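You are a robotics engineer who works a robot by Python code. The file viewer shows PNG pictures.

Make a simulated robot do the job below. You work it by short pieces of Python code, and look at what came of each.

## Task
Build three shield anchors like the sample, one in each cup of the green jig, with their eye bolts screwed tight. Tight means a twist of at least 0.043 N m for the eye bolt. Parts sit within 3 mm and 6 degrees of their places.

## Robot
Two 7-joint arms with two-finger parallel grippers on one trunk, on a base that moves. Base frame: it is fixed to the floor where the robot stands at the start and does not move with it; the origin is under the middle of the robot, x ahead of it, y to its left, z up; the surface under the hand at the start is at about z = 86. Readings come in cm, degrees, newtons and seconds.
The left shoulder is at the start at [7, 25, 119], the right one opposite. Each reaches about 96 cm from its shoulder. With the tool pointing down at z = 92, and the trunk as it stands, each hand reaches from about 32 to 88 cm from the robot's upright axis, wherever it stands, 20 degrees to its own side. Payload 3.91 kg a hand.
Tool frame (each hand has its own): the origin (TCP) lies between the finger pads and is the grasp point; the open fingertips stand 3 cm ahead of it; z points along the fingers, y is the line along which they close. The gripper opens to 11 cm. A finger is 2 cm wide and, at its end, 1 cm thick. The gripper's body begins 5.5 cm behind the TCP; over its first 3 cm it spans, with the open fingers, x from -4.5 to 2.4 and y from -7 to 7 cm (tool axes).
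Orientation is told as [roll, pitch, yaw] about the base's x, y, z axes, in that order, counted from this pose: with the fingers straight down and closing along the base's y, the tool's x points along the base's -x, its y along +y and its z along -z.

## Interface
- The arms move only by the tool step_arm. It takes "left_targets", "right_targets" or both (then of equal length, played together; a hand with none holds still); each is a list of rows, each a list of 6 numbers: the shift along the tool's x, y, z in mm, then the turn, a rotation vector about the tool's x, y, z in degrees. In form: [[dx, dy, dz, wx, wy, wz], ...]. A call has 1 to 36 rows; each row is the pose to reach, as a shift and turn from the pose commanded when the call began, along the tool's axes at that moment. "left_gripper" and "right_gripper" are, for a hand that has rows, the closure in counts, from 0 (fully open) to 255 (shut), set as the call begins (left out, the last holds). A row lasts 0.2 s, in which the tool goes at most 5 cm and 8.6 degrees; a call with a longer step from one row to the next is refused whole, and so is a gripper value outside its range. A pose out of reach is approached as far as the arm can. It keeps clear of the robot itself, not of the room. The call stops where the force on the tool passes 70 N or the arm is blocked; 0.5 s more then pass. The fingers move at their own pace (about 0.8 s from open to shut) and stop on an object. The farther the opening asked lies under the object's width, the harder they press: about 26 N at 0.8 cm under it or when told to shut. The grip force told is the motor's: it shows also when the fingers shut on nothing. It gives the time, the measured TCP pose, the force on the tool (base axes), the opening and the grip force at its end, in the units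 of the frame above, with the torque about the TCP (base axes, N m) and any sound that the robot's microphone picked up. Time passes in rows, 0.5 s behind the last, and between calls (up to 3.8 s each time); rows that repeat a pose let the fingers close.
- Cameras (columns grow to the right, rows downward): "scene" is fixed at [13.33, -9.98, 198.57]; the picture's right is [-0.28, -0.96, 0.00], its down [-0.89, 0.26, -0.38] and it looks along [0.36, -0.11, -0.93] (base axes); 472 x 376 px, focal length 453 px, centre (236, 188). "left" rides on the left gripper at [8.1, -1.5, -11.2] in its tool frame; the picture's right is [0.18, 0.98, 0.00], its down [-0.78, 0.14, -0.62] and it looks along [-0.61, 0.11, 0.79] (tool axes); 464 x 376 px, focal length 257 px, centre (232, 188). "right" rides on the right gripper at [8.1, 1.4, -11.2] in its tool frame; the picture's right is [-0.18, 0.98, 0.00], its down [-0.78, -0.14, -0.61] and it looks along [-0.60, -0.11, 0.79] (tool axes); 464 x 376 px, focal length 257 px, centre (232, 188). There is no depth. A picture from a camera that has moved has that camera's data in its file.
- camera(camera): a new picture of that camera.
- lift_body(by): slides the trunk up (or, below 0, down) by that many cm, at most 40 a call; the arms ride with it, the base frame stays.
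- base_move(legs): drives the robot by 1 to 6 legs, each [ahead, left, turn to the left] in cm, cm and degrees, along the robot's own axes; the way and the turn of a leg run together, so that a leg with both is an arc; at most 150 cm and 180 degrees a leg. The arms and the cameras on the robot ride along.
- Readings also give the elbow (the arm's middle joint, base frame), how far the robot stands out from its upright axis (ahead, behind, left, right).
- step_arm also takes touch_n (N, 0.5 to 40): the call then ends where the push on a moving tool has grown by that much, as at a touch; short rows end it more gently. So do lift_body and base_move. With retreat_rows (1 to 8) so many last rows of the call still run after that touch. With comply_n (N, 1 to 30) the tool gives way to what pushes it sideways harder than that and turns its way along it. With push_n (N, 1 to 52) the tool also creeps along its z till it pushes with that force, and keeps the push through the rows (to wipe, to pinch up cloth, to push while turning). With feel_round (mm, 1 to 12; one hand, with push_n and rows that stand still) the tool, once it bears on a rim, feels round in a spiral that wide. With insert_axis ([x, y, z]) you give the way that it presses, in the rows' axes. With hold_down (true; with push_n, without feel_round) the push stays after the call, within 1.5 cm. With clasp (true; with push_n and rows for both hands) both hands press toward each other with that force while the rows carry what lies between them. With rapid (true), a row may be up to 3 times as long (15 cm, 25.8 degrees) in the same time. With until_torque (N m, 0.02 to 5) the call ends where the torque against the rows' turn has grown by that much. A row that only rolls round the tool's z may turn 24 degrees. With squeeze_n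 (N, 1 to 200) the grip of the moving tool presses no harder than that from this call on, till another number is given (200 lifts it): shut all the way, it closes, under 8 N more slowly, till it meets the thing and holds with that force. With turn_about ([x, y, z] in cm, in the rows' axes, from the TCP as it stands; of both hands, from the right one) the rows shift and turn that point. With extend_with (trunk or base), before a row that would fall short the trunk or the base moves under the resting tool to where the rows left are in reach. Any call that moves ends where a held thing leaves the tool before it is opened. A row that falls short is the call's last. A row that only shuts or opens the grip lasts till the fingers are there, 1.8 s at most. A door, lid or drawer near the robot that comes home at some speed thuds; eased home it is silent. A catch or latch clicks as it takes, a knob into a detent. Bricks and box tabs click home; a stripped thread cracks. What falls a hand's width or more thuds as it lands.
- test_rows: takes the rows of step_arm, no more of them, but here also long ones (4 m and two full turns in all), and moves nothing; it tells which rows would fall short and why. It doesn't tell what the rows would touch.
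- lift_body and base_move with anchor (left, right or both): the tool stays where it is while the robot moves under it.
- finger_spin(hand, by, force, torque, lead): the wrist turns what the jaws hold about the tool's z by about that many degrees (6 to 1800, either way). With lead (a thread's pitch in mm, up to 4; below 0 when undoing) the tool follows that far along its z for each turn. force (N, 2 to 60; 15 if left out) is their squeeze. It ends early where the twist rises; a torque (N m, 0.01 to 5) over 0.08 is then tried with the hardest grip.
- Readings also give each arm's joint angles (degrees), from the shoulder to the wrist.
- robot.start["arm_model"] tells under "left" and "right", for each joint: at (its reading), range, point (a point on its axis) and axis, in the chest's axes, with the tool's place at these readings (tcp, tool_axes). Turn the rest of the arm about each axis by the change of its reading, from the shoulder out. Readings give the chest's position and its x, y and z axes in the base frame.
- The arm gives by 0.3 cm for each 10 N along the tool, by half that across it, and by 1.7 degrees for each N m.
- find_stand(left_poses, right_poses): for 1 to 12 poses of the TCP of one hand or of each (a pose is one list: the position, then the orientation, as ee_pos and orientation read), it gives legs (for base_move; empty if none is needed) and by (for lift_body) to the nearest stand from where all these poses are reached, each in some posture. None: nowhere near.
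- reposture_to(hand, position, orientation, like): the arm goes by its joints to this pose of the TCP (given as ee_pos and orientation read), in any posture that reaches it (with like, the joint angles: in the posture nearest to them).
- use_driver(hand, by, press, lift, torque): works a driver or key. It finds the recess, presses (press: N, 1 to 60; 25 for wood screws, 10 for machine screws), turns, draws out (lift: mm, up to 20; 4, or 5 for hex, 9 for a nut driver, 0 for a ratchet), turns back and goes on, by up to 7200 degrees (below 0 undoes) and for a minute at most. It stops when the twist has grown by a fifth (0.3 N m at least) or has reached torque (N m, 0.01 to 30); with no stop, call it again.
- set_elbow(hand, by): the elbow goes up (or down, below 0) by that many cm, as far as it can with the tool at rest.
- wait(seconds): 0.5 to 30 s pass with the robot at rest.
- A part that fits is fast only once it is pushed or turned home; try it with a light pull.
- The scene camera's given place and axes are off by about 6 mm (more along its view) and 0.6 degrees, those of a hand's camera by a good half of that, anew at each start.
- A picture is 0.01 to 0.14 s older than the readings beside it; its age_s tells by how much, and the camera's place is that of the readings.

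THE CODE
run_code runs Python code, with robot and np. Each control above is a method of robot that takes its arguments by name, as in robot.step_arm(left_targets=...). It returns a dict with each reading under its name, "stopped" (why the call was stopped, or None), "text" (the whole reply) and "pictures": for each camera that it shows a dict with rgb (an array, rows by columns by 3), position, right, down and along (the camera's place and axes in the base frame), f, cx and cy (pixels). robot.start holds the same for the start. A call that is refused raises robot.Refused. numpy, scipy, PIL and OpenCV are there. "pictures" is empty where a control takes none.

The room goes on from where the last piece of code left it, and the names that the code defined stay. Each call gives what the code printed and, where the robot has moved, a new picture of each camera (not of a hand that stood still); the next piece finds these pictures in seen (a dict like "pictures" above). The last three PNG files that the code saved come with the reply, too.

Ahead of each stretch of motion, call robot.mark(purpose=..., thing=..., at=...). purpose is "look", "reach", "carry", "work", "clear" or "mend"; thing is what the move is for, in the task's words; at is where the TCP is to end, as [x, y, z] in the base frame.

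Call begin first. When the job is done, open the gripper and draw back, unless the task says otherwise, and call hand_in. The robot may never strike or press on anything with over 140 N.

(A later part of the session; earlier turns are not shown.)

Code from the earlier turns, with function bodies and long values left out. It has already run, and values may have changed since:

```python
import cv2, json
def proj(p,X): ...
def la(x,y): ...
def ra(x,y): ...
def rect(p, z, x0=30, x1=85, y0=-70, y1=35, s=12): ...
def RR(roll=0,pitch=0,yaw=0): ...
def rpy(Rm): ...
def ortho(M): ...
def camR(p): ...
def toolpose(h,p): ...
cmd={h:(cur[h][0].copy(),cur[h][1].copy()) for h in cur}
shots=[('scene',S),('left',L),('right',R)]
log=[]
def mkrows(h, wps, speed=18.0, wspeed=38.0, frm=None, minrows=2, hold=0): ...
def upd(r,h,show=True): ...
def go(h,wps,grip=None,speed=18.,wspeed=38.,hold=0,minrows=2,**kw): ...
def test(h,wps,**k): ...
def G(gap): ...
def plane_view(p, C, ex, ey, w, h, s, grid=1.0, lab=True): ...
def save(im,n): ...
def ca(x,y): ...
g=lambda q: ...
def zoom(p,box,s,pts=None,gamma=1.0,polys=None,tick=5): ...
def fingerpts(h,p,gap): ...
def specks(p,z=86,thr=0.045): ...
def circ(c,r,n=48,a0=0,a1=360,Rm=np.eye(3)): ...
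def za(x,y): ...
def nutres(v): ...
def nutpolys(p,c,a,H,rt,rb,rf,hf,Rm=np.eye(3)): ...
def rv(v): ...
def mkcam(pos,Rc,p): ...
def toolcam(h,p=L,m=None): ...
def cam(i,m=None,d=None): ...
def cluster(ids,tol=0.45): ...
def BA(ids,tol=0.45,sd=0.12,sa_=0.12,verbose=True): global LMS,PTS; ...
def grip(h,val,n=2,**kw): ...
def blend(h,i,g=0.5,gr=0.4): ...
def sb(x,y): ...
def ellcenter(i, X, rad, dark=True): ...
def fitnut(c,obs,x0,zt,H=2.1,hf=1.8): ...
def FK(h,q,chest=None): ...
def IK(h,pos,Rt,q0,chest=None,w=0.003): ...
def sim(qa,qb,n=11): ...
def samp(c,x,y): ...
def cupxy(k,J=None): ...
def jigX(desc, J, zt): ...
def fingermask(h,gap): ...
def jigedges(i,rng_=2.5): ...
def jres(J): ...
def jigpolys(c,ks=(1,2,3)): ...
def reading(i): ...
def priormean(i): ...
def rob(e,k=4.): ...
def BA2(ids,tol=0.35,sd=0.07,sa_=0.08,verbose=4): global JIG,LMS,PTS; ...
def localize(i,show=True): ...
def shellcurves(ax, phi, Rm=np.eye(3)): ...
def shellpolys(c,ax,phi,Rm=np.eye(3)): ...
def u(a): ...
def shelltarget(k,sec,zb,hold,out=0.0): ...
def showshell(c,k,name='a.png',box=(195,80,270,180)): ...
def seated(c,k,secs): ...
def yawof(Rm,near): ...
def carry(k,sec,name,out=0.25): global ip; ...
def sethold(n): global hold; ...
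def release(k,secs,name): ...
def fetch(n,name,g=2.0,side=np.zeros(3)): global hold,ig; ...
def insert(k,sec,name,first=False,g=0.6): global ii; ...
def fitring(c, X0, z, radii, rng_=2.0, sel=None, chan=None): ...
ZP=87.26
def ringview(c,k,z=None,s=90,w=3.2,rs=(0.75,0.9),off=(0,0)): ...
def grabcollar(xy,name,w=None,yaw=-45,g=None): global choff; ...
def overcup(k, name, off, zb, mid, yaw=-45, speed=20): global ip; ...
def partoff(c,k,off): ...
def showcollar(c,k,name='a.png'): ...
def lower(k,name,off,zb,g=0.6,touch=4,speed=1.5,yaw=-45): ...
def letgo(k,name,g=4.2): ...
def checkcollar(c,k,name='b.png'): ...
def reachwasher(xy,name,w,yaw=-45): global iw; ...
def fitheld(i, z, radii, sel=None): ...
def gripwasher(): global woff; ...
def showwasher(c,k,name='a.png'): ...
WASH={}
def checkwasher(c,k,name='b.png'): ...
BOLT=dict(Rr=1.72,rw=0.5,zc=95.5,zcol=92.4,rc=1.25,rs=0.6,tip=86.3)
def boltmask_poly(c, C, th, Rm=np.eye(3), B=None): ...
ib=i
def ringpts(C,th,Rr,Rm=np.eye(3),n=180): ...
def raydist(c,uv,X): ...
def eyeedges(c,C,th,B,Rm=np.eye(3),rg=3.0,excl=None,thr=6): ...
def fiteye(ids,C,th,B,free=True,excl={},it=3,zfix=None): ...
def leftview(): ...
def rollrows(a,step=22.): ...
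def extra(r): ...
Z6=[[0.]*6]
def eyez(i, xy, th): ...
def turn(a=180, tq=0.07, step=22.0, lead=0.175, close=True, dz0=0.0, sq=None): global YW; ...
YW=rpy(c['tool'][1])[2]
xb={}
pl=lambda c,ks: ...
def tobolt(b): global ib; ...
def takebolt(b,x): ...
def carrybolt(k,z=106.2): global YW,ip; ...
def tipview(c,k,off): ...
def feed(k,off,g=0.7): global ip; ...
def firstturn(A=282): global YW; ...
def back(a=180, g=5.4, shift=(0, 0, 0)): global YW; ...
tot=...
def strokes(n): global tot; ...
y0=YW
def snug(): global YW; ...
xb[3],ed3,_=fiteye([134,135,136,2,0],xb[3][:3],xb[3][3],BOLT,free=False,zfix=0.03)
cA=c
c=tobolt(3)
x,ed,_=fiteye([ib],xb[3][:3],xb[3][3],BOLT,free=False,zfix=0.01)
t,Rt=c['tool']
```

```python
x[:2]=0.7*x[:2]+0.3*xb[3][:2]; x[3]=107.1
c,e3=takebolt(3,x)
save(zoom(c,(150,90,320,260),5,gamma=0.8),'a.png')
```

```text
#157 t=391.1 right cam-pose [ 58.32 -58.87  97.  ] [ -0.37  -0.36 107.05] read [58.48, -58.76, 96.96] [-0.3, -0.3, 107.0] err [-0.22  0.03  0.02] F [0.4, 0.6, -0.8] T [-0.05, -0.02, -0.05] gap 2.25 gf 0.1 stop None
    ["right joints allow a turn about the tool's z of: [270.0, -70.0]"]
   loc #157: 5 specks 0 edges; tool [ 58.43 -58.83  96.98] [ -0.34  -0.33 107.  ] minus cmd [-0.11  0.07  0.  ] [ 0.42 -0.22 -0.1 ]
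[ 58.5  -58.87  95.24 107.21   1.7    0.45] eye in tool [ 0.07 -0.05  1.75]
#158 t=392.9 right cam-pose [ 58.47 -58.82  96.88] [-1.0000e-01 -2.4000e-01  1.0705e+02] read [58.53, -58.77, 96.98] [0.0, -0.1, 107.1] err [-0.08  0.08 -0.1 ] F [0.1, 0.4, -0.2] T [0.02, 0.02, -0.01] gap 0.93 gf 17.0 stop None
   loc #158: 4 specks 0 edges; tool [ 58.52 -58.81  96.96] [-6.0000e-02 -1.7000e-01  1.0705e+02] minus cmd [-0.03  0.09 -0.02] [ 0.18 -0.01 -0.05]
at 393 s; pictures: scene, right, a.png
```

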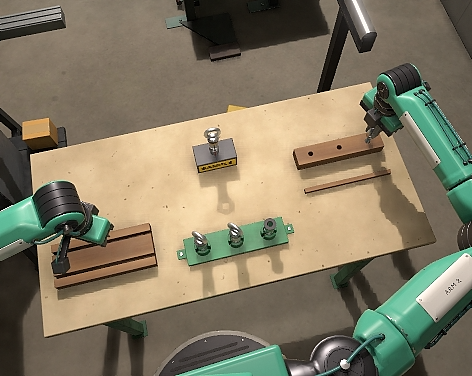

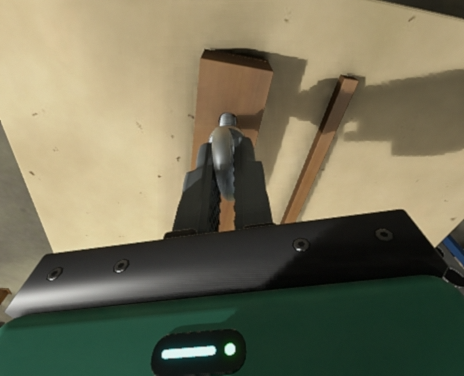

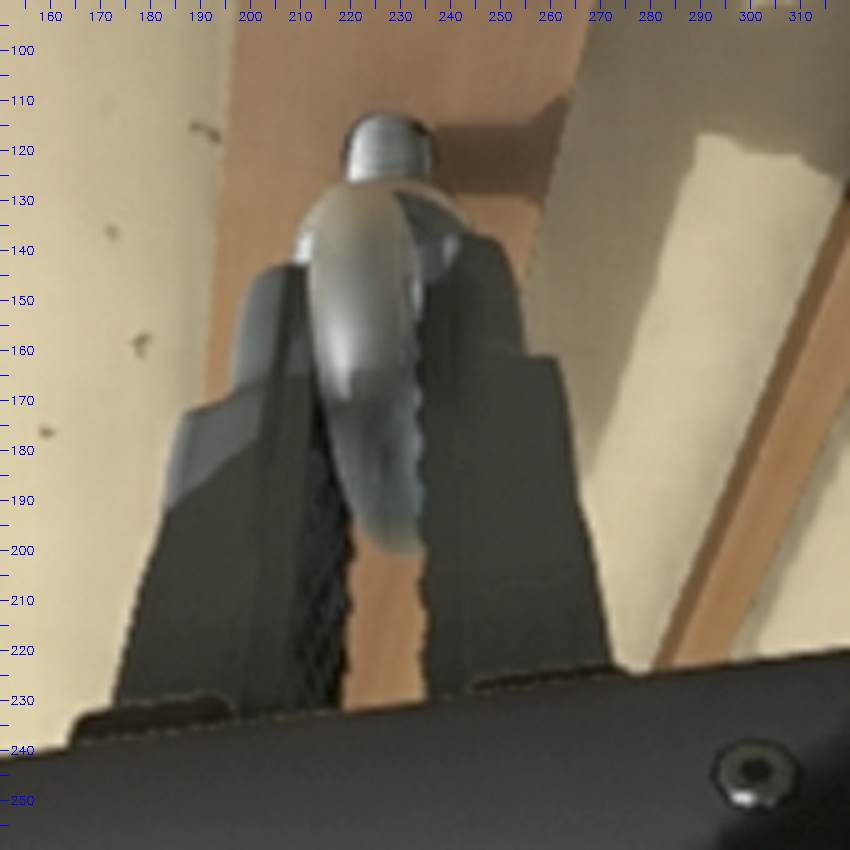

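```python
k=3; c=carrybolt(k)
off=np.array([0.06,0.0,10.58]); Xw=tipview(c,k,off)
```

```text
#159 t=398.9 right cam-pose [ 42.05 -25.73 106.14] [-9.0000e-02  2.1000e-01 -1.3803e+02] read [42.23, -25.68, 106.25] [0.1, 0.2, -137.9] err [-0.16 -0.07 -0.06] F [1.0, -0.2, -1.4] T [-0.01, -0.02, 0.02] gap 0.93 gf 17.9 stop None
    ["right joints allow a turn about the tool's z of: [320.0, -20.0]"]
   loc #159: 10 specks 136 edges; tool [ 42.18 -25.61 106.29] [-4.0000e-02  2.6000e-01 -1.3795e+02] minus cmd [-0.03  0.05  0.09] [ 0.2  -0.16  0.05]
[84.1, 60.5, -68.7, 131.2, 98.3, -103.7, -150.9] [28.35, -59.12, 116.62]
washer [ 42.22 -25.57] [0.67 1.49] 48 0.1 was [ 42.21 -25.66] tip [ 42.25 -25.53  95.71]
at 399 s; pictures: scene, right, a.png
```

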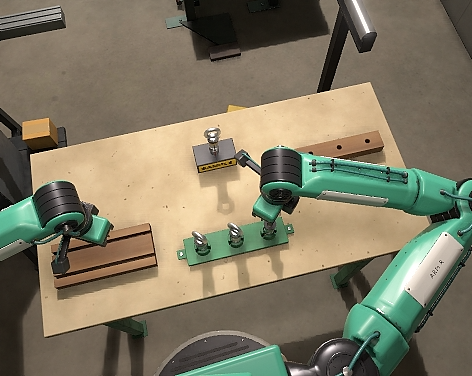

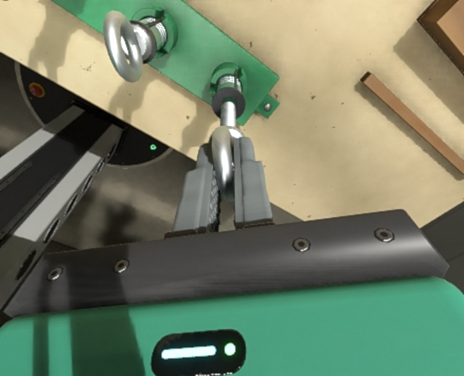

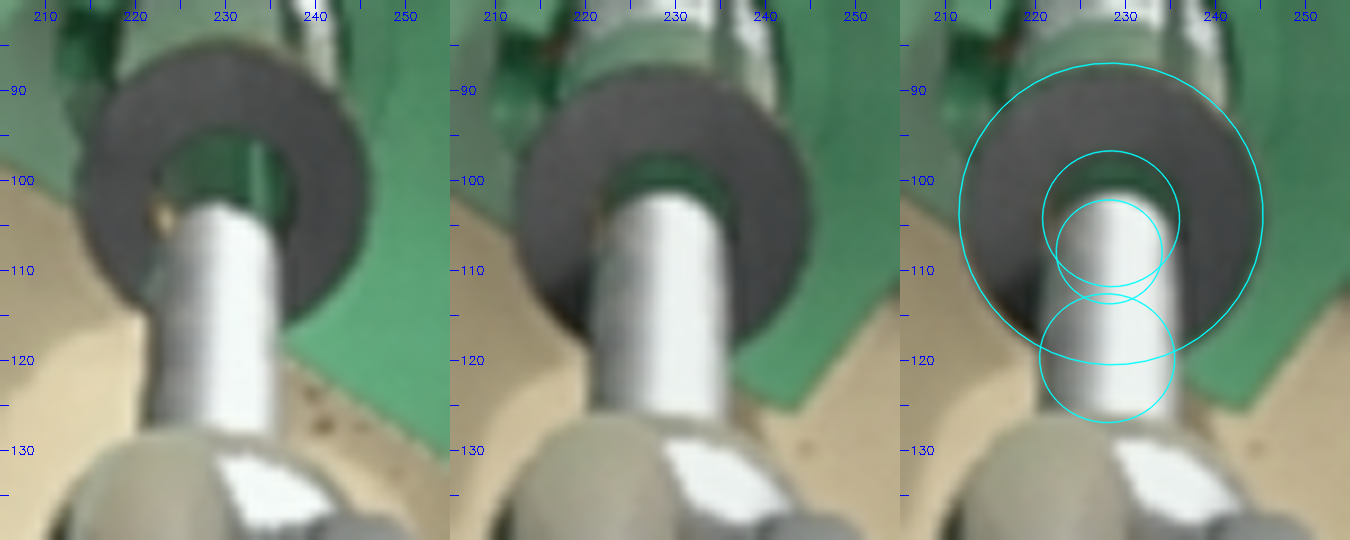

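```python
WASH[k]=0.8*Xw+0.2*WASH[k]; off=np.array([0.06,0.01,10.58])
c=feed(k,off)
save(np.hstack([zoom(cam(116),(180,85,280,185),7,gamma=0.8),zoom(c,(180,85,280,185),7,gamma=0.8)]),'a.png')
```

```text
#160 t=403.4 right cam-pose [ 42.12 -25.68  99.62] [ 1.0000e-02  2.2000e-01 -1.3792e+02] read [42.04, -25.73, 99.72] [0.0, 0.2, -137.9] err [-0.01 -0.07  0.54] F [-0.5, 0.1, -0.8] T [-0.02, 0.01, 0.0] gap 0.93 gf 17.5 stop stopped in row 20 (right hand): the force on the tool changed by as much as was asked; the commanded pose now lies on the row's line, as far along as the tool got
   loc #160: 11 specks 148 edges; tool [ 42.02 -25.62  99.74] [-5.0000e-02  2.7000e-01 -1.3793e+02] minus cmd [-0.11 -0.    0.66] [ 0.22 -0.16  0.07]
tip [ 42.1  -25.55  89.17]
at 403 s; pictures: scene, right, a.png
```

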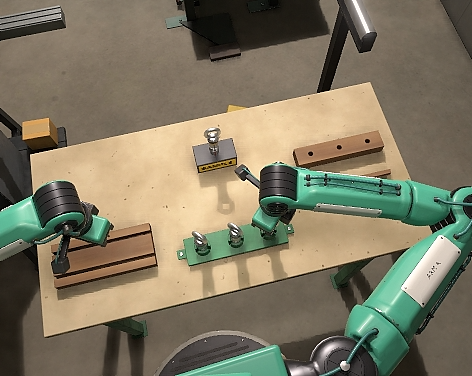

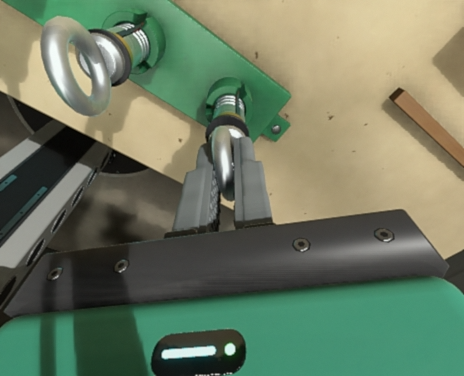

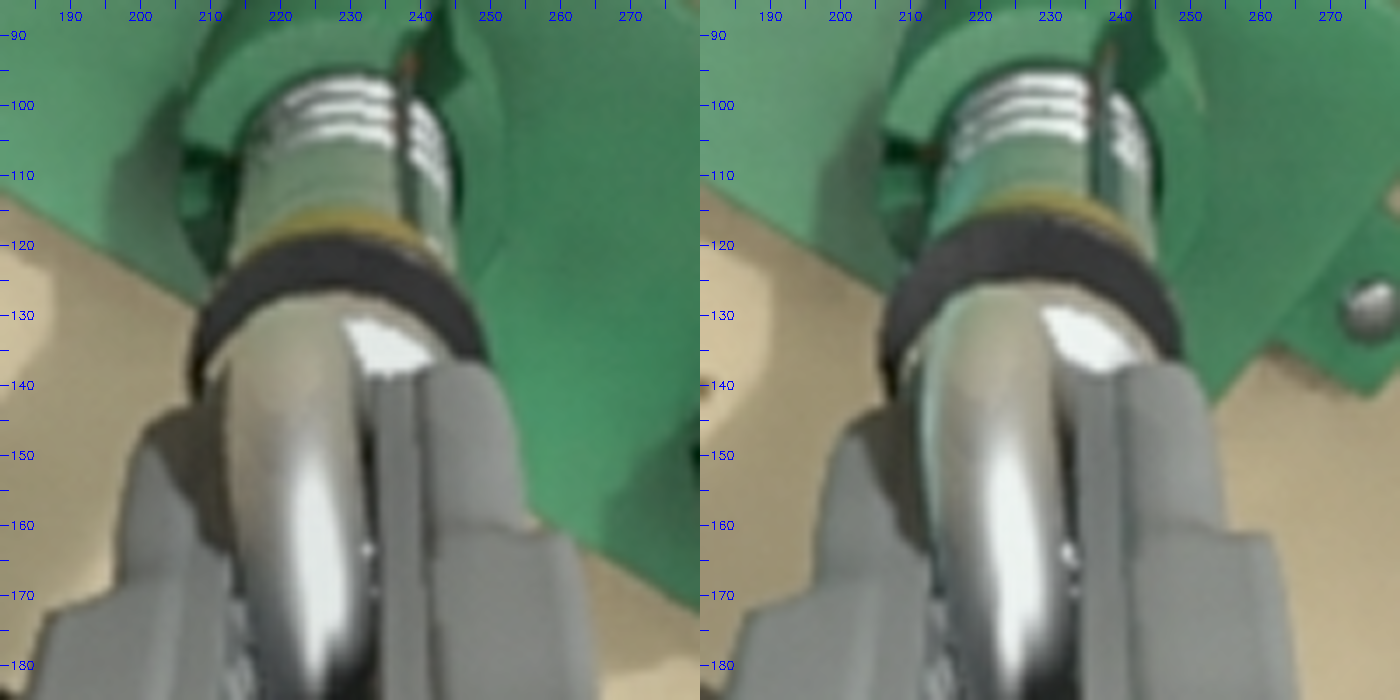

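```python
A=282; z0=cmd['right'][0][2]; rows=rollrows(A); s=cmd['right'][1].T@np.array([0.13,-0.01,0])*10
for j,r_ in enumerate(rows): r_[:2]=[float(v) for v in s[:2]*min(1,(j+1)/7)]
robot.mark(purpose="work",thing="eye bolt",at=[42.2,-25.6,99.6])
r=robot.step_arm(right_targets=rows,push_n=3,until_torque=0.1)
YW-=A; cmd['right']=(np.r_[cupxy(3)[:2],z0],RR(0,0,YW)); upd(r,'right'); print(extra(r)); c=localize(len(shots)-1); cmd['right'][0][2]=c['tool'][0][2]; tot=282
print('sank',round(z0-c['tool'][0][2],2))
save(np.hstack([zoom(cam(139),(180,85,280,185),7,gamma=0.8),zoom(c,(180,85,280,185),7,gamma=0.8)]),'a.png')
```

```text
#161 t=407.1 right cam-pose [ 42.07 -25.61  99.57] [ -0.15  -0.2  -60.1 ] read [42.09, -25.65, 99.56] [-0.1, -0.3, -60.3] err [-0.12 -0.03 -0.17] F [0.3, -0.4, 1.0] T [-0.07, -0.02, 0.0] gap 0.93 gf 17.8 stop None
["right joints allow a turn about the tool's z of: [40.0, -300.0]"]
   loc #161: 8 specks 88 edges; tool [ 42.14 -25.64  99.61] [ -0.12  -0.24 -60.18] minus cmd [-0.04 -0.06 -0.14] [-0.27 -0.01 -0.18]
sank 0.14
at 407 s; pictures: scene, right, a.png
```

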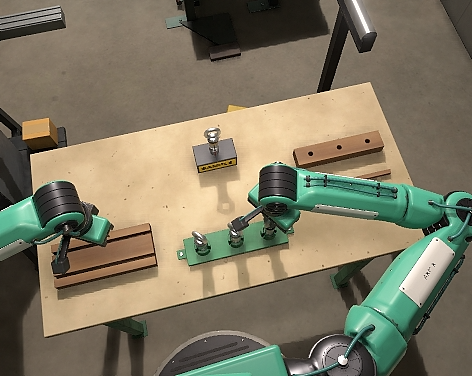

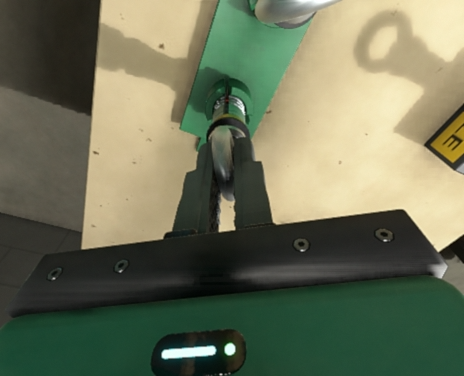

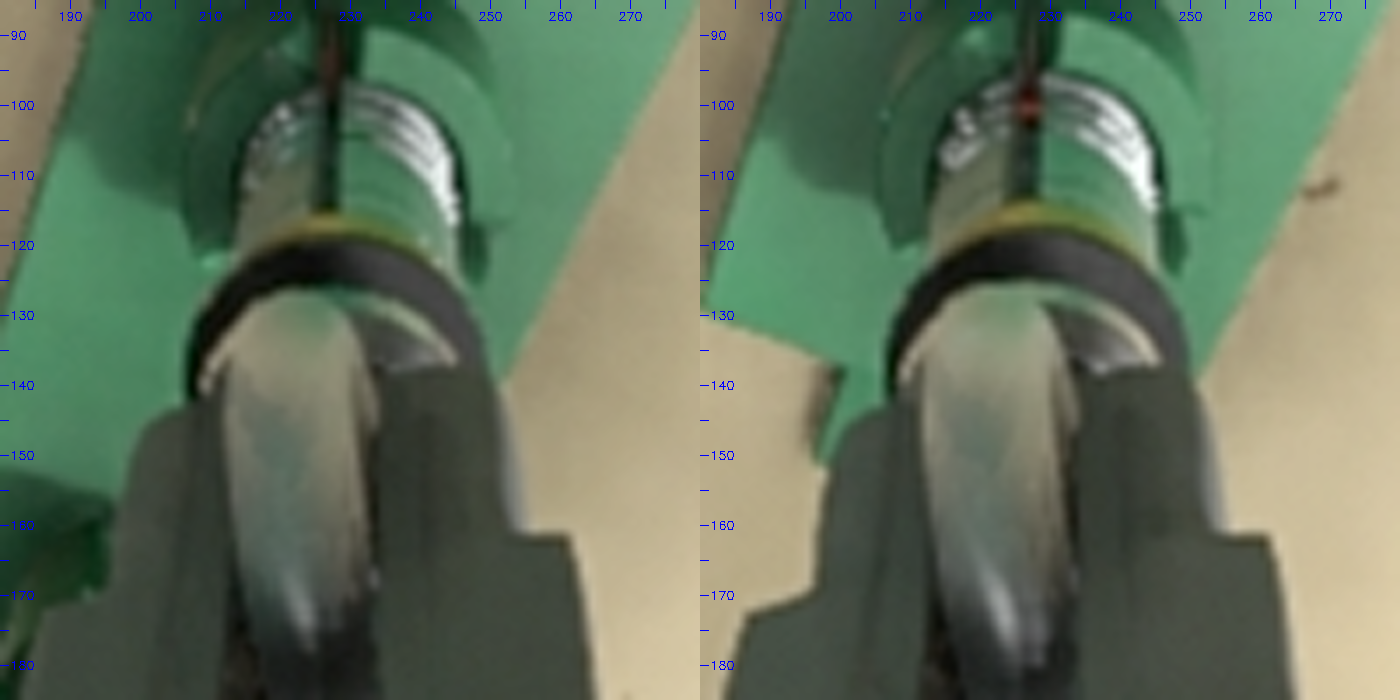

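```python
robot.mark(purpose="work",thing="eye bolt",at=[42.2,-25.6,99.3])
back(shift=(0.02,0.03,0.04)); c0=localize(len(shots)-1)
r,c=turn(sq=12); tot+=180
if not r['stopped']: r,c=strokes(2)
save(np.hstack([zoom(c0,(180,85,280,185),7,gamma=0.8),zoom(cam(len(shots)-2),(180,85,280,185),7,gamma=0.8)]),'b.png')
```

```text
#162 t=410.0 right cam-pose [ 42.16 -25.62  99.63] [-9.0000e-02 -2.7000e-01  1.2055e+02] read [42.13, -25.68, 99.56] [0.0, -0.3, 120.5] err [-0.02 -0.04  0.02] F [0.1, 0.8, 0.4] T [-0.02, -0.03, 0.03] gap 5.37 gf 0.0 stop None
   loc #162: 16 specks 126 edges; tool [ 42.22 -25.68  99.65] [ -0.13  -0.25 120.56] minus cmd [ 0.03 -0.1   0.04] [0.28 0.01 0.56]
#163 t=415.2 right cam-pose [ 42.14 -25.51  99.53] [  0.09  -0.12 -60.22] read [42.07, -25.55, 99.54] [0.1, -0.2, -60.2] err [-0.04  0.07 -0.07] F [-0.8, -0.2, 2.6] T [-0.03, -0.03, 0.02] gap 0.95 gf 16.1 stop None
   loc #163: 7 specks 89 edges; tool [ 42.12 -25.57  99.55] [ 6.000e-02 -1.500e-01 -6.014e+01] minus cmd [-0.07  0.02  0.03] [-0.11 -0.13 -0.14]
#164 t=418.1 right cam-pose [ 42.01 -25.63  99.48] [ -0.2   -0.32 120.28] read [42.07, -25.59, 99.52] [-0.1, -0.3, 120.1] err [-0.17 -0.05 -0.04] F [-0.5, 0.7, 0.0] T [-0.02, 0.01, 0.01] gap 5.39 gf 0.0 stop None
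#165 t=423.1 right cam-pose [ 42.28 -25.56  99.38] [-4.000e-02  2.100e-01 -6.016e+01] read [42.26, -25.58, 99.43] [0.0, 0.3, -60.2] err [ 0.09  0.03 -0.14] F [1.2, 1.5, -0.1] T [-0.01, -0.01, -0.01] gap 0.96 gf 13.9 stop None
   loc #165: 7 specks 93 edges; tool [ 42.18 -25.58  99.45] [-6.000e-02  2.600e-01 -6.014e+01] minus cmd [-0.    0.01  0.02] [ 0.19  0.18 -0.14]
#166 t=426.2 right cam-pose [ 42.07 -25.63  99.44] [ -0.15  -0.17 120.04] read [42.09, -25.54, 99.43] [-0.1, -0.3, 120.0] err [-0.11 -0.05  0.  ] F [0.0, -0.9, 0.0] T [-0.02, 0.01, 0.01] gap 5.38 gf 0.2 stop None
#167 t=431.1 right cam-pose [ 42.11 -25.64  99.16] [ 2.000e-02 -1.000e-02 -6.006e+01] read [42.14, -25.64, 99.36] [0.0, 0.0, -60.1] err [-0.07 -0.06 -0.27] F [0.6, 0.0, -0.6] T [0.01, 0.05, 0.01] gap 0.93 gf 15.1 stop None
   loc #167: 8 specks 90 edges; tool [ 42.15 -25.63  99.33] [ 0.000e+00 -1.000e-02 -6.002e+01] minus cmd [-0.03 -0.04 -0.02] [-0.01 -0.01 -0.02]
turned in all 822
at 431 s; pictures: scene, a.png, b.png
```

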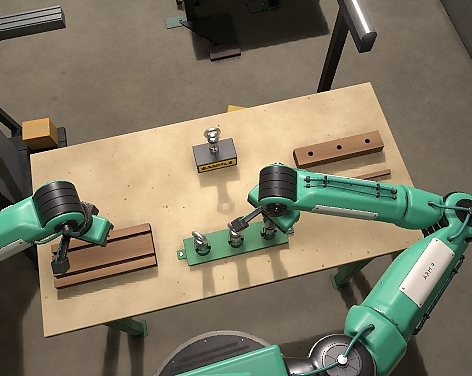

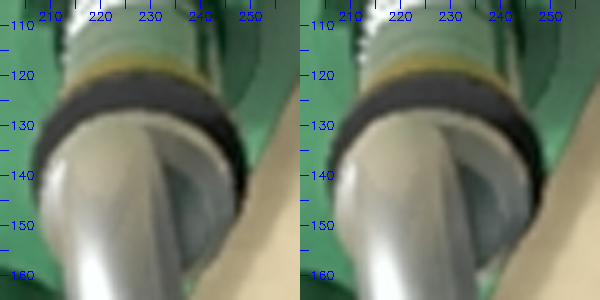

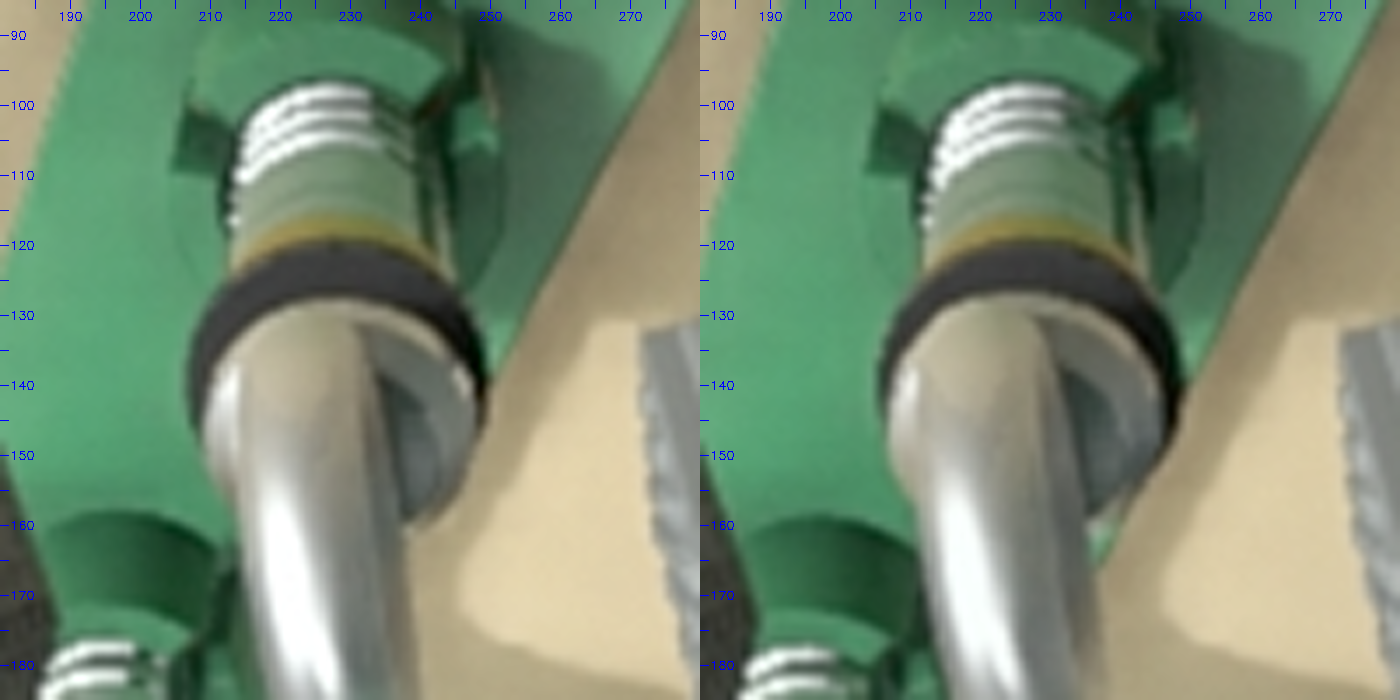

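```python
robot.mark(purpose="work",thing="eye bolt",at=[42.2,-25.6,99.1])
r,c=strokes(3)
save(np.hstack([zoom(cam(151),(180,85,280,185),7,gamma=0.8),zoom(c,(180,85,280,185),7,gamma=0.8)]),'b.png')
```

```text
#168 t=434.1 right cam-pose [ 42.03 -25.73  99.21] [-4.0000e-02 -2.3000e-01  1.2043e+02] read [42.16, -25.68, 99.32] [0.0, -0.2, 120.3] err [-0.15 -0.15 -0.13] F [1.0, -0.7, 0.8] T [0.0, 0.02, -0.02] gap 5.46 gf 0.0 stop None
#169 t=439.2 right cam-pose [ 42.15 -25.54  99.13] [  0.19  -0.08 -59.87] read [42.15, -25.41, 99.2] [0.3, 0.1, -59.9] err [-0.03  0.04 -0.22] F [-0.5, 0.4, 1.6] T [0.08, 0.1, -0.01] gap 0.95 gf 12.5 stop None
   loc #169: 8 specks 91 edges; tool [ 42.13 -25.56  99.22] [ 2.100e-01  1.000e-02 -5.988e+01] minus cmd [-0.05  0.02 -0.04] [ 0.11 -0.18  0.12]
#170 t=442.3 right cam-pose [ 42.23 -25.78  99.11] [ -0.29   0.   120.35] read [42.24, -25.77, 99.23] [-0.3, 0.0, 120.3] err [ 0.05 -0.2  -0.15] F [0.7, -0.1, -0.6] T [-0.04, 0.04, 0.02] gap 5.34 gf 0.0 stop None
#171 t=447.1 right cam-pose [ 42.09 -25.59  98.98] [  0.15  -0.11 -60.23] read [41.99, -25.58, 99.24] [0.3, 0.1, -60.2] err [-0.09 -0.   -0.28] F [-0.5, -0.3, 2.0] T [0.03, 0.02, 0.02] gap 0.96 gf 10.3 stop None
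   loc #171: 8 specks 88 edges; tool [ 42.07 -25.56  99.1 ] [  0.19   0.   -60.19] minus cmd [-0.11  0.02 -0.07] [ 0.09 -0.16 -0.19]
#172 t=450.1 right cam-pose [ 42.13 -25.65  99.2 ] [-1.6000e-01 -1.0000e-01  1.2013e+02] read [42.25, -25.6, 99.18] [0.0, 0.0, 120.1] err [-0.06 -0.07  0.03] F [-0.8, -1.0, 0.0] T [0.01, -0.04, 0.01] gap 5.37 gf 0.0 stop None
#173 t=455.1 right cam-pose [ 42.22 -25.62  98.99] [  0.19   0.09 -59.96] read [42.16, -25.57, 99.03] [0.2, 0.2, -60.0] err [ 0.04 -0.04 -0.18] F [-0.2, 0.0, 0.4] T [0.02, 0.03, 0.01] gap 0.95 gf 16.2 stop None
   loc #173: 9 specks 88 edges; tool [ 42.13 -25.64  99.02] [  0.15   0.15 -59.93] minus cmd [-0.05 -0.06 -0.07] [ 0.21 -0.05  0.07]
turned in all 1362
at 455 s; pictures: scene, right, a.png, b.png
```

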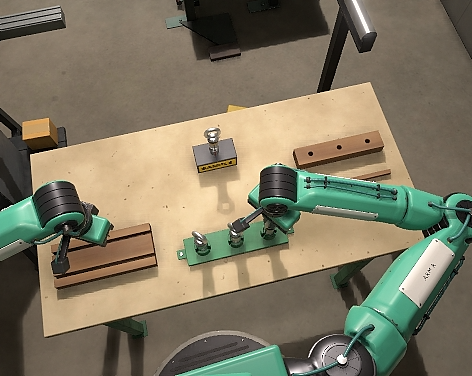

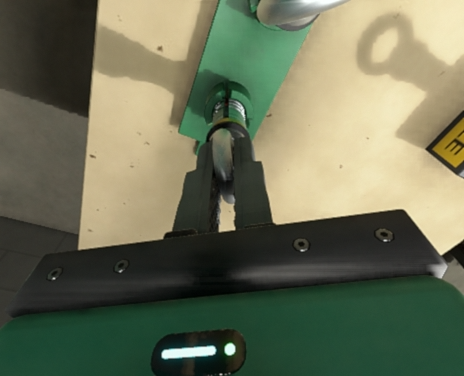

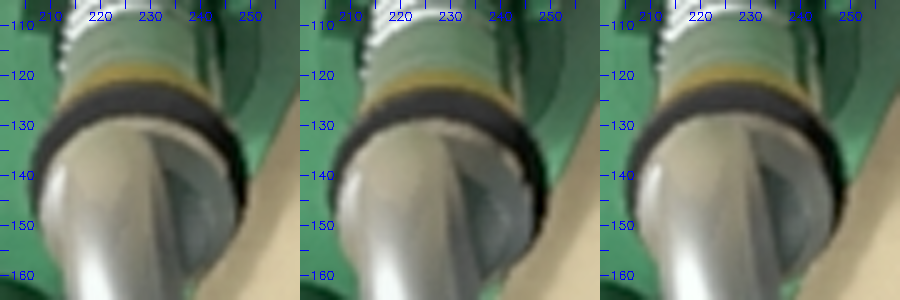

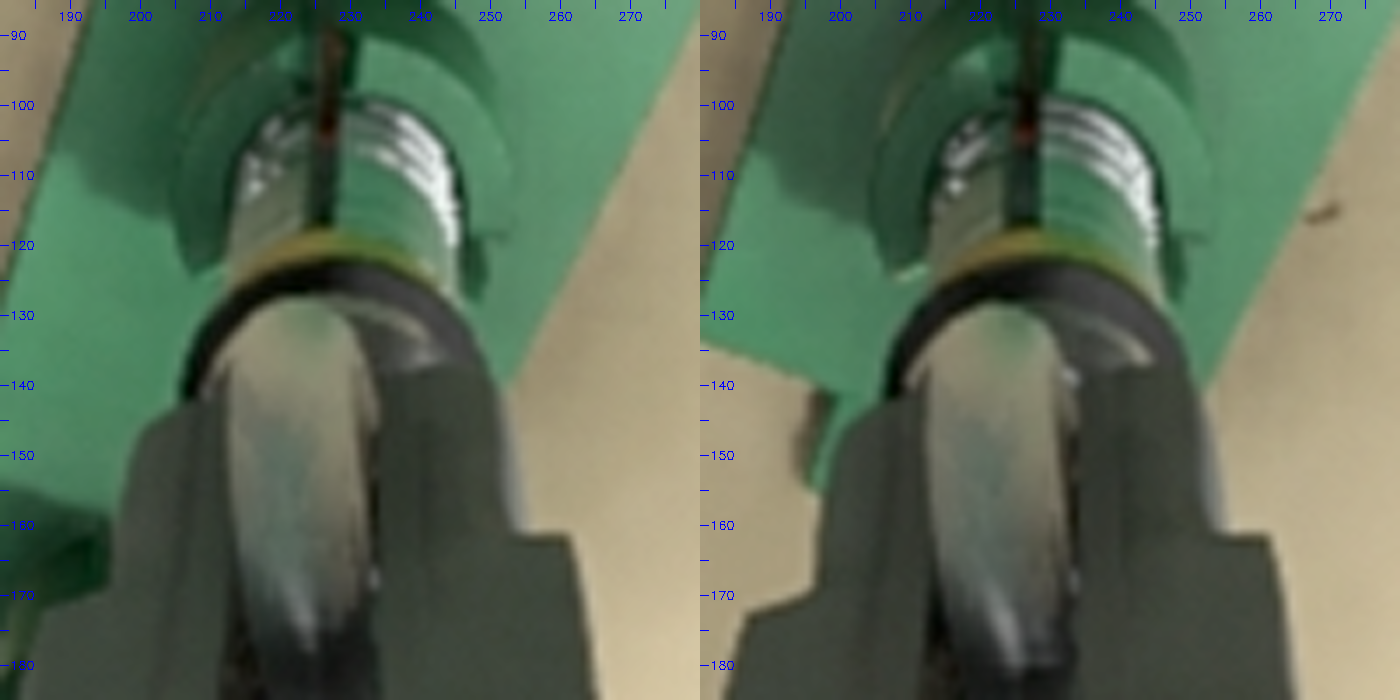

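```python
robot.mark(purpose="work",thing="eye bolt",at=[42.2,-25.6,99.0])
back(); c0=cam(len(shots)-1); y0=YW
r,c=turn(step=7.5,tq=0.08); print('turned',y0-YW,'in all',tot+y0-YW)
if r['stopped'] and 60<y0-YW<110:
    cmd['right'][0][2]=c['tool'][0][2]; r,c=snug()
save(np.hstack([zoom(cam(154),(190,85,270,170),8,gamma=0.8),zoom(c,(190,85,270,170),8,gamma=0.8)]),'b.png')
```

```text
#174 t=458.3 right cam-pose [ 42.08 -25.76  99.01] [ 7.0000e-02 -2.1000e-01  1.2015e+02] read [42.02, -25.64, 99.12] [0.1, -0.2, 119.9] err [-0.1  -0.18 -0.08] F [0.9, -0.3, 0.6] T [0.0, -0.02, -0.01] gap 5.43 gf 0.0 stop None
#175 t=464.4 right cam-pose [ 42.15 -25.67  98.95] [ 3.000e-02 -1.300e-01  3.581e+01] read [42.16, -25.63, 99.1] [-0.1, -0.1, 35.7] err [-0.03 -0.08 -0.14] F [0.6, -0.6, -0.1] T [-0.02, 0.01, 0.07] gap 0.95 gf 12.8 stop stopped in row 14 (right hand): the torque grew by the amount asked; the commanded pose is now the measured one
['stopped in row 14 (right hand): the torque grew by the amount asked; the commanded pose is now the measured one']
   loc #175: 11 specks 251 edges; tool [ 42.12 -25.63  99.05] [-0.08 -0.09 35.8 ] minus cmd [-0.06 -0.04  0.06] [-0.01 -0.12 -0.01]
turned 84.18942616441338 in all 1446.1894261644134
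#176 t=465.2 right cam-pose [ 42.22 -25.69  99.01] [ 0.19 -0.09 35.38] read [42.18, -25.65, 99.1] [0.2, -0.1, 35.3] err [ 0.04 -0.11 -0.04] F [-0.6, 1.1, -0.4] T [0.01, 0.0, 0.09] gap 0.95 gf 12.9 stop stopped in row 3 (right hand): the torque grew by the amount asked; the commanded pose is now the measured one
   loc #176: 12 specks 256 edges; tool [ 42.14 -25.67  99.05] [ 0.11 -0.06 35.41] minus cmd [-0.04 -0.08 -0.  ] [ 0.13  0.01 -0.4 ]
["right joints allow a turn about the tool's z of: [140.0, -200.0]", 'stopped in row 3 (right hand): the torque grew by the amount asked; the commanded pose is now the measured one']
turned 0.396265995426198
at 465 s; pictures: scene, right, b.png
```

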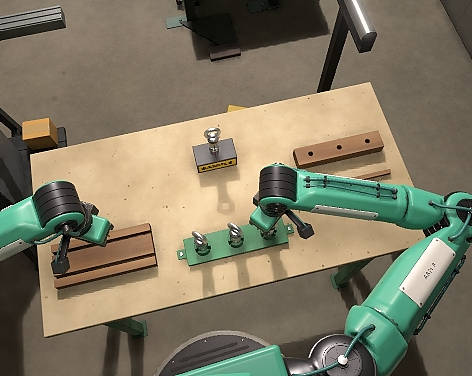

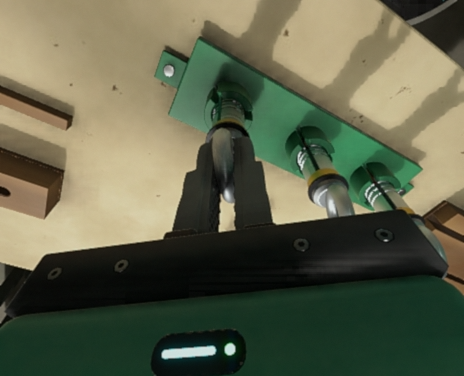

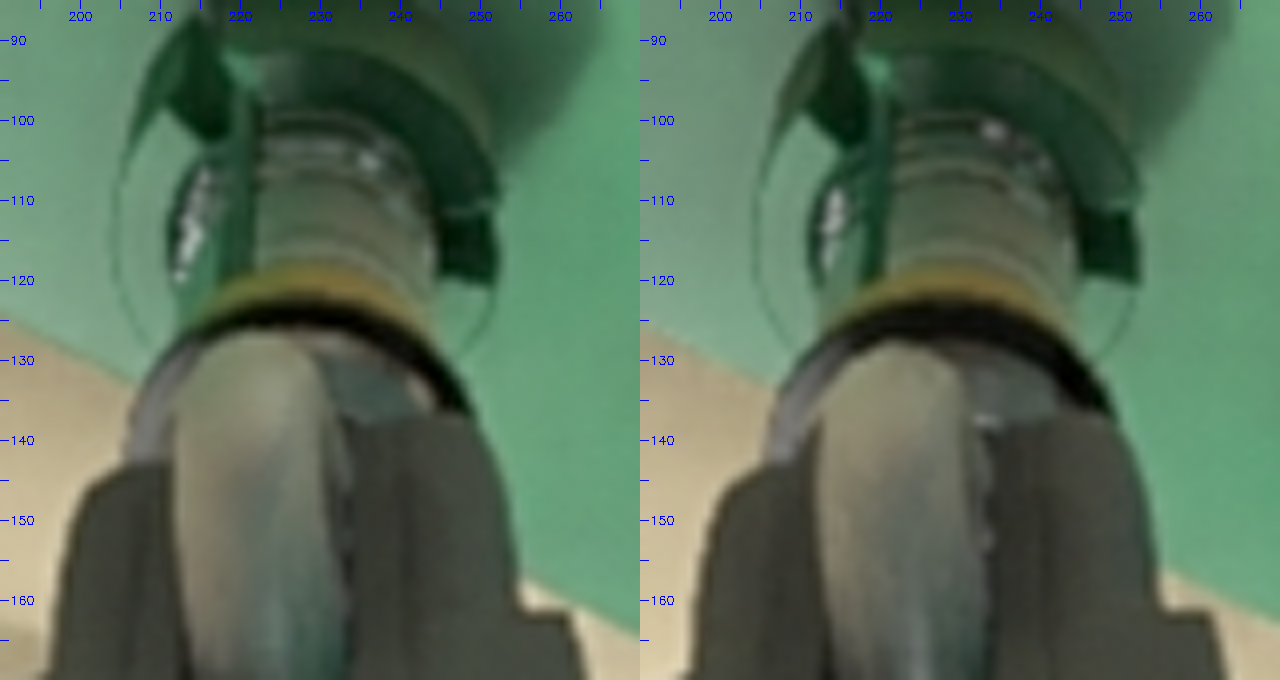

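```python
p0,Rs=cmd['right']; end=np.array([41.0,-32.0,114.0])
w=[(p0+[0,0,2.5],Rs),(p0+[0,0,5.5],Rs),(end,Rs)]
print(test('right',w,speed=14))
robot.mark(purpose="clear",thing="eye bolt",at=end.tolist())
rows=Z6+mkrows('right',w,speed=14,hold=1)
r=robot.step_arm(right_targets=rows,right_gripper=int(G(6.0))); cmd['right']=(end,Rs); upd(r,'right'); print(extra(r)); ie=len(shots)-1; c=localize(ie)
save(zoom(c,(200,60,464,260),5,gamma=0.8,tick=10),'a.png')
sc=robot.camera(camera='scene')['pictures']['scene']; save(zoom(sc,(160,115,320,275),7),'b.png')
save(zoom(leftview(),(0,70,130,200),7,gamma=0.8),'c.png')
```

```text
every row is in reach
#177 t=468.2 right cam-pose [ 41.   -32.05 114.07] [ 0.26 -0.07 35.01] read [40.84, -32.07, 114.05] [0.3, 0.0, 34.9] err [-0.   -0.05  0.07] F [-0.2, 0.3, -0.3] T [-0.01, 0.02, 0.04] gap 6.05 gf 0.1 stop None
["right joints allow a turn about the tool's z of: [140.0, -200.0]"]
   loc #177: 14 specks 234 edges; tool [ 40.9  -32.07 114.02] [ 2.5e-01 -1.0e-02  3.5e+01] minus cmd [-0.1  -0.07  0.02] [ 0.21  0.14 -0.41]
at 468 s; pictures: scene, right, a.png, b.png, c.png
```

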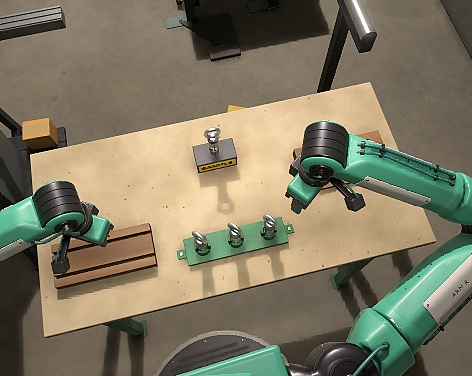

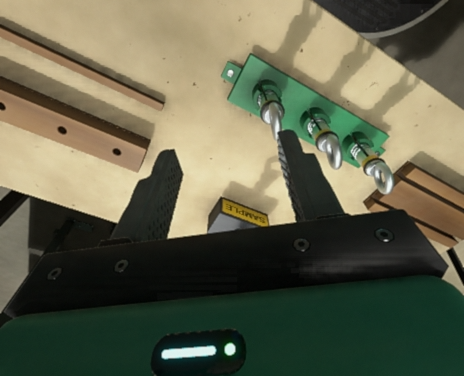

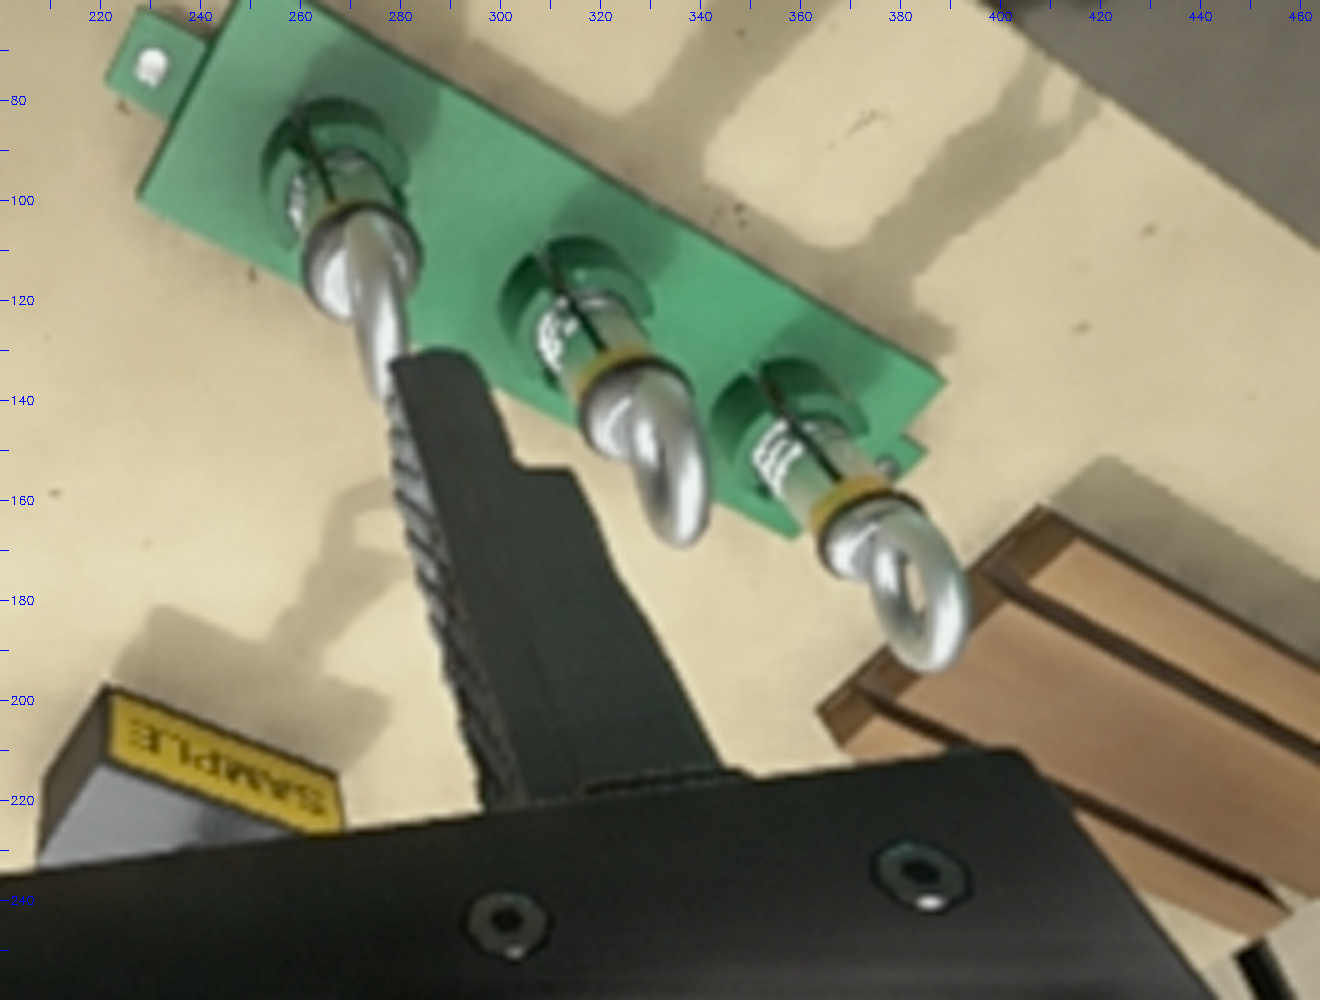

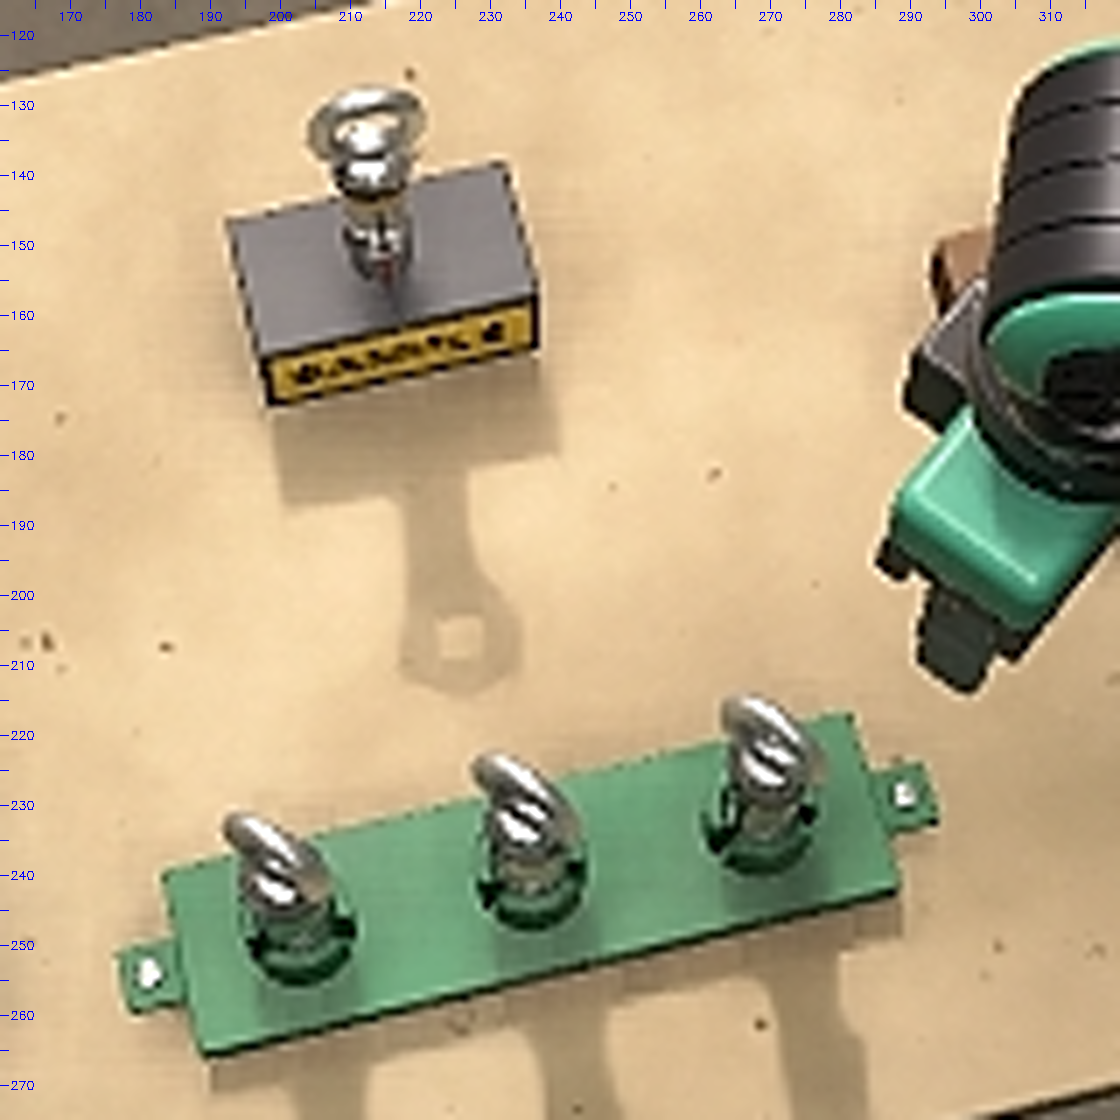

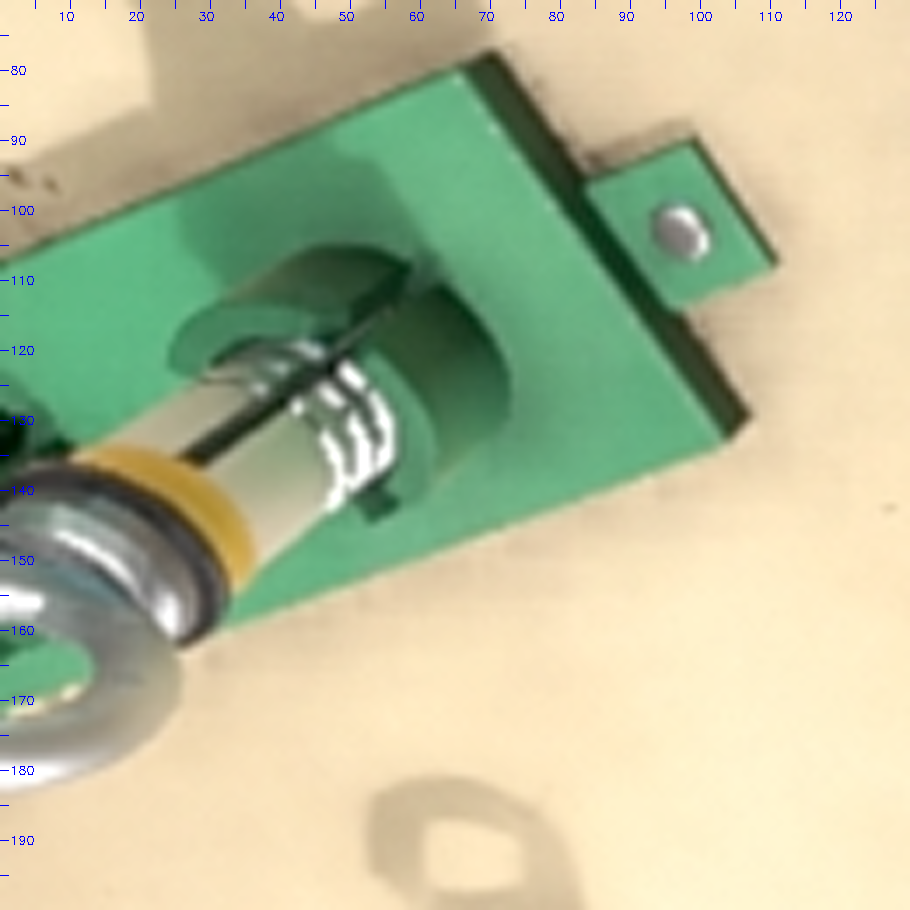

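```python
shots.append(('scene',sc)); log.append(log[-1]); isc=len(shots)-1
res={}
for k_,ids,th,ex in ((1,[133,137,138,ie,isc],39,{}),(2,[155,159,160,ie,isc],37,{}),(3,[ie,isc],35,{ie:lambda p:p[1]>128 and p[0]>276})):
    x_,ed_,_=fiteye(ids,[*cupxy(k_)[:2],97.3],th,BOLT,free=False,excl=ex); res[k_]=x_
    print('cup',k_,'eye off axis',(x_[:2]-cupxy(k_)[:2]).round(2),'eye above cup floor',round(x_[2]-ZP,2),{a:len(b) for a,b in ed_.items()})
xs,ed_,_=fiteye([1,0],[66.55,-18.33,101.1],87,BOLT,free=False); print('sample',xs.round(2),'eye above its base',round(xs[2]-90.95,2),{a:len(b) for a,b in ed_.items()})
print('sounds:',[(r_['time'],l) for r_ in log for l in r_['text'].split('\n') if any(w_ in l.lower() for w_ in ('sound','crack','thud','click','heard'))])
c=cam(ie); pl=sum([boltmask_poly(c,np.r_[cupxy(k_)[:2],res[k_][2]],res[k_][3])[:-3]+[proj(c,circ([*cupxy(k_)[:2],94.7],1.49))] for k_ in (1,2,3)],[])
save(zoom(c,(240,70,410,210),7,gamma=0.8,polys=pl,tick=10),'a.png')
save(np.vstack([cv2.resize(im[60:320,20:460],None,fx=2,fy=2,interpolation=cv2.INTER_CUBIC) for im in (shots[0][1]['rgb'],sc['rgb'])]),'b.png')
```

```text
cup 1 eye off axis [ 0.01 -0.01] eye above cup floor 10.15 {133: 56, 137: 114, 138: 213, 177: 50, 178: 15}
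cup 2 eye off axis [0. 0.] eye above cup floor 10.12 {155: 56, 159: 109, 160: 212, 177: 23, 178: 15}
cup 3 eye off axis [-0.02 -0.03] eye above cup floor 10.1 {177: 10, 178: 21}
sample [ 66.17 -18.26 101.74  86.6    1.7    0.45] eye above its base 10.79 {1: 8, 0: 22}
sounds: []
at 468 s; pictures: a.png, b.png
```

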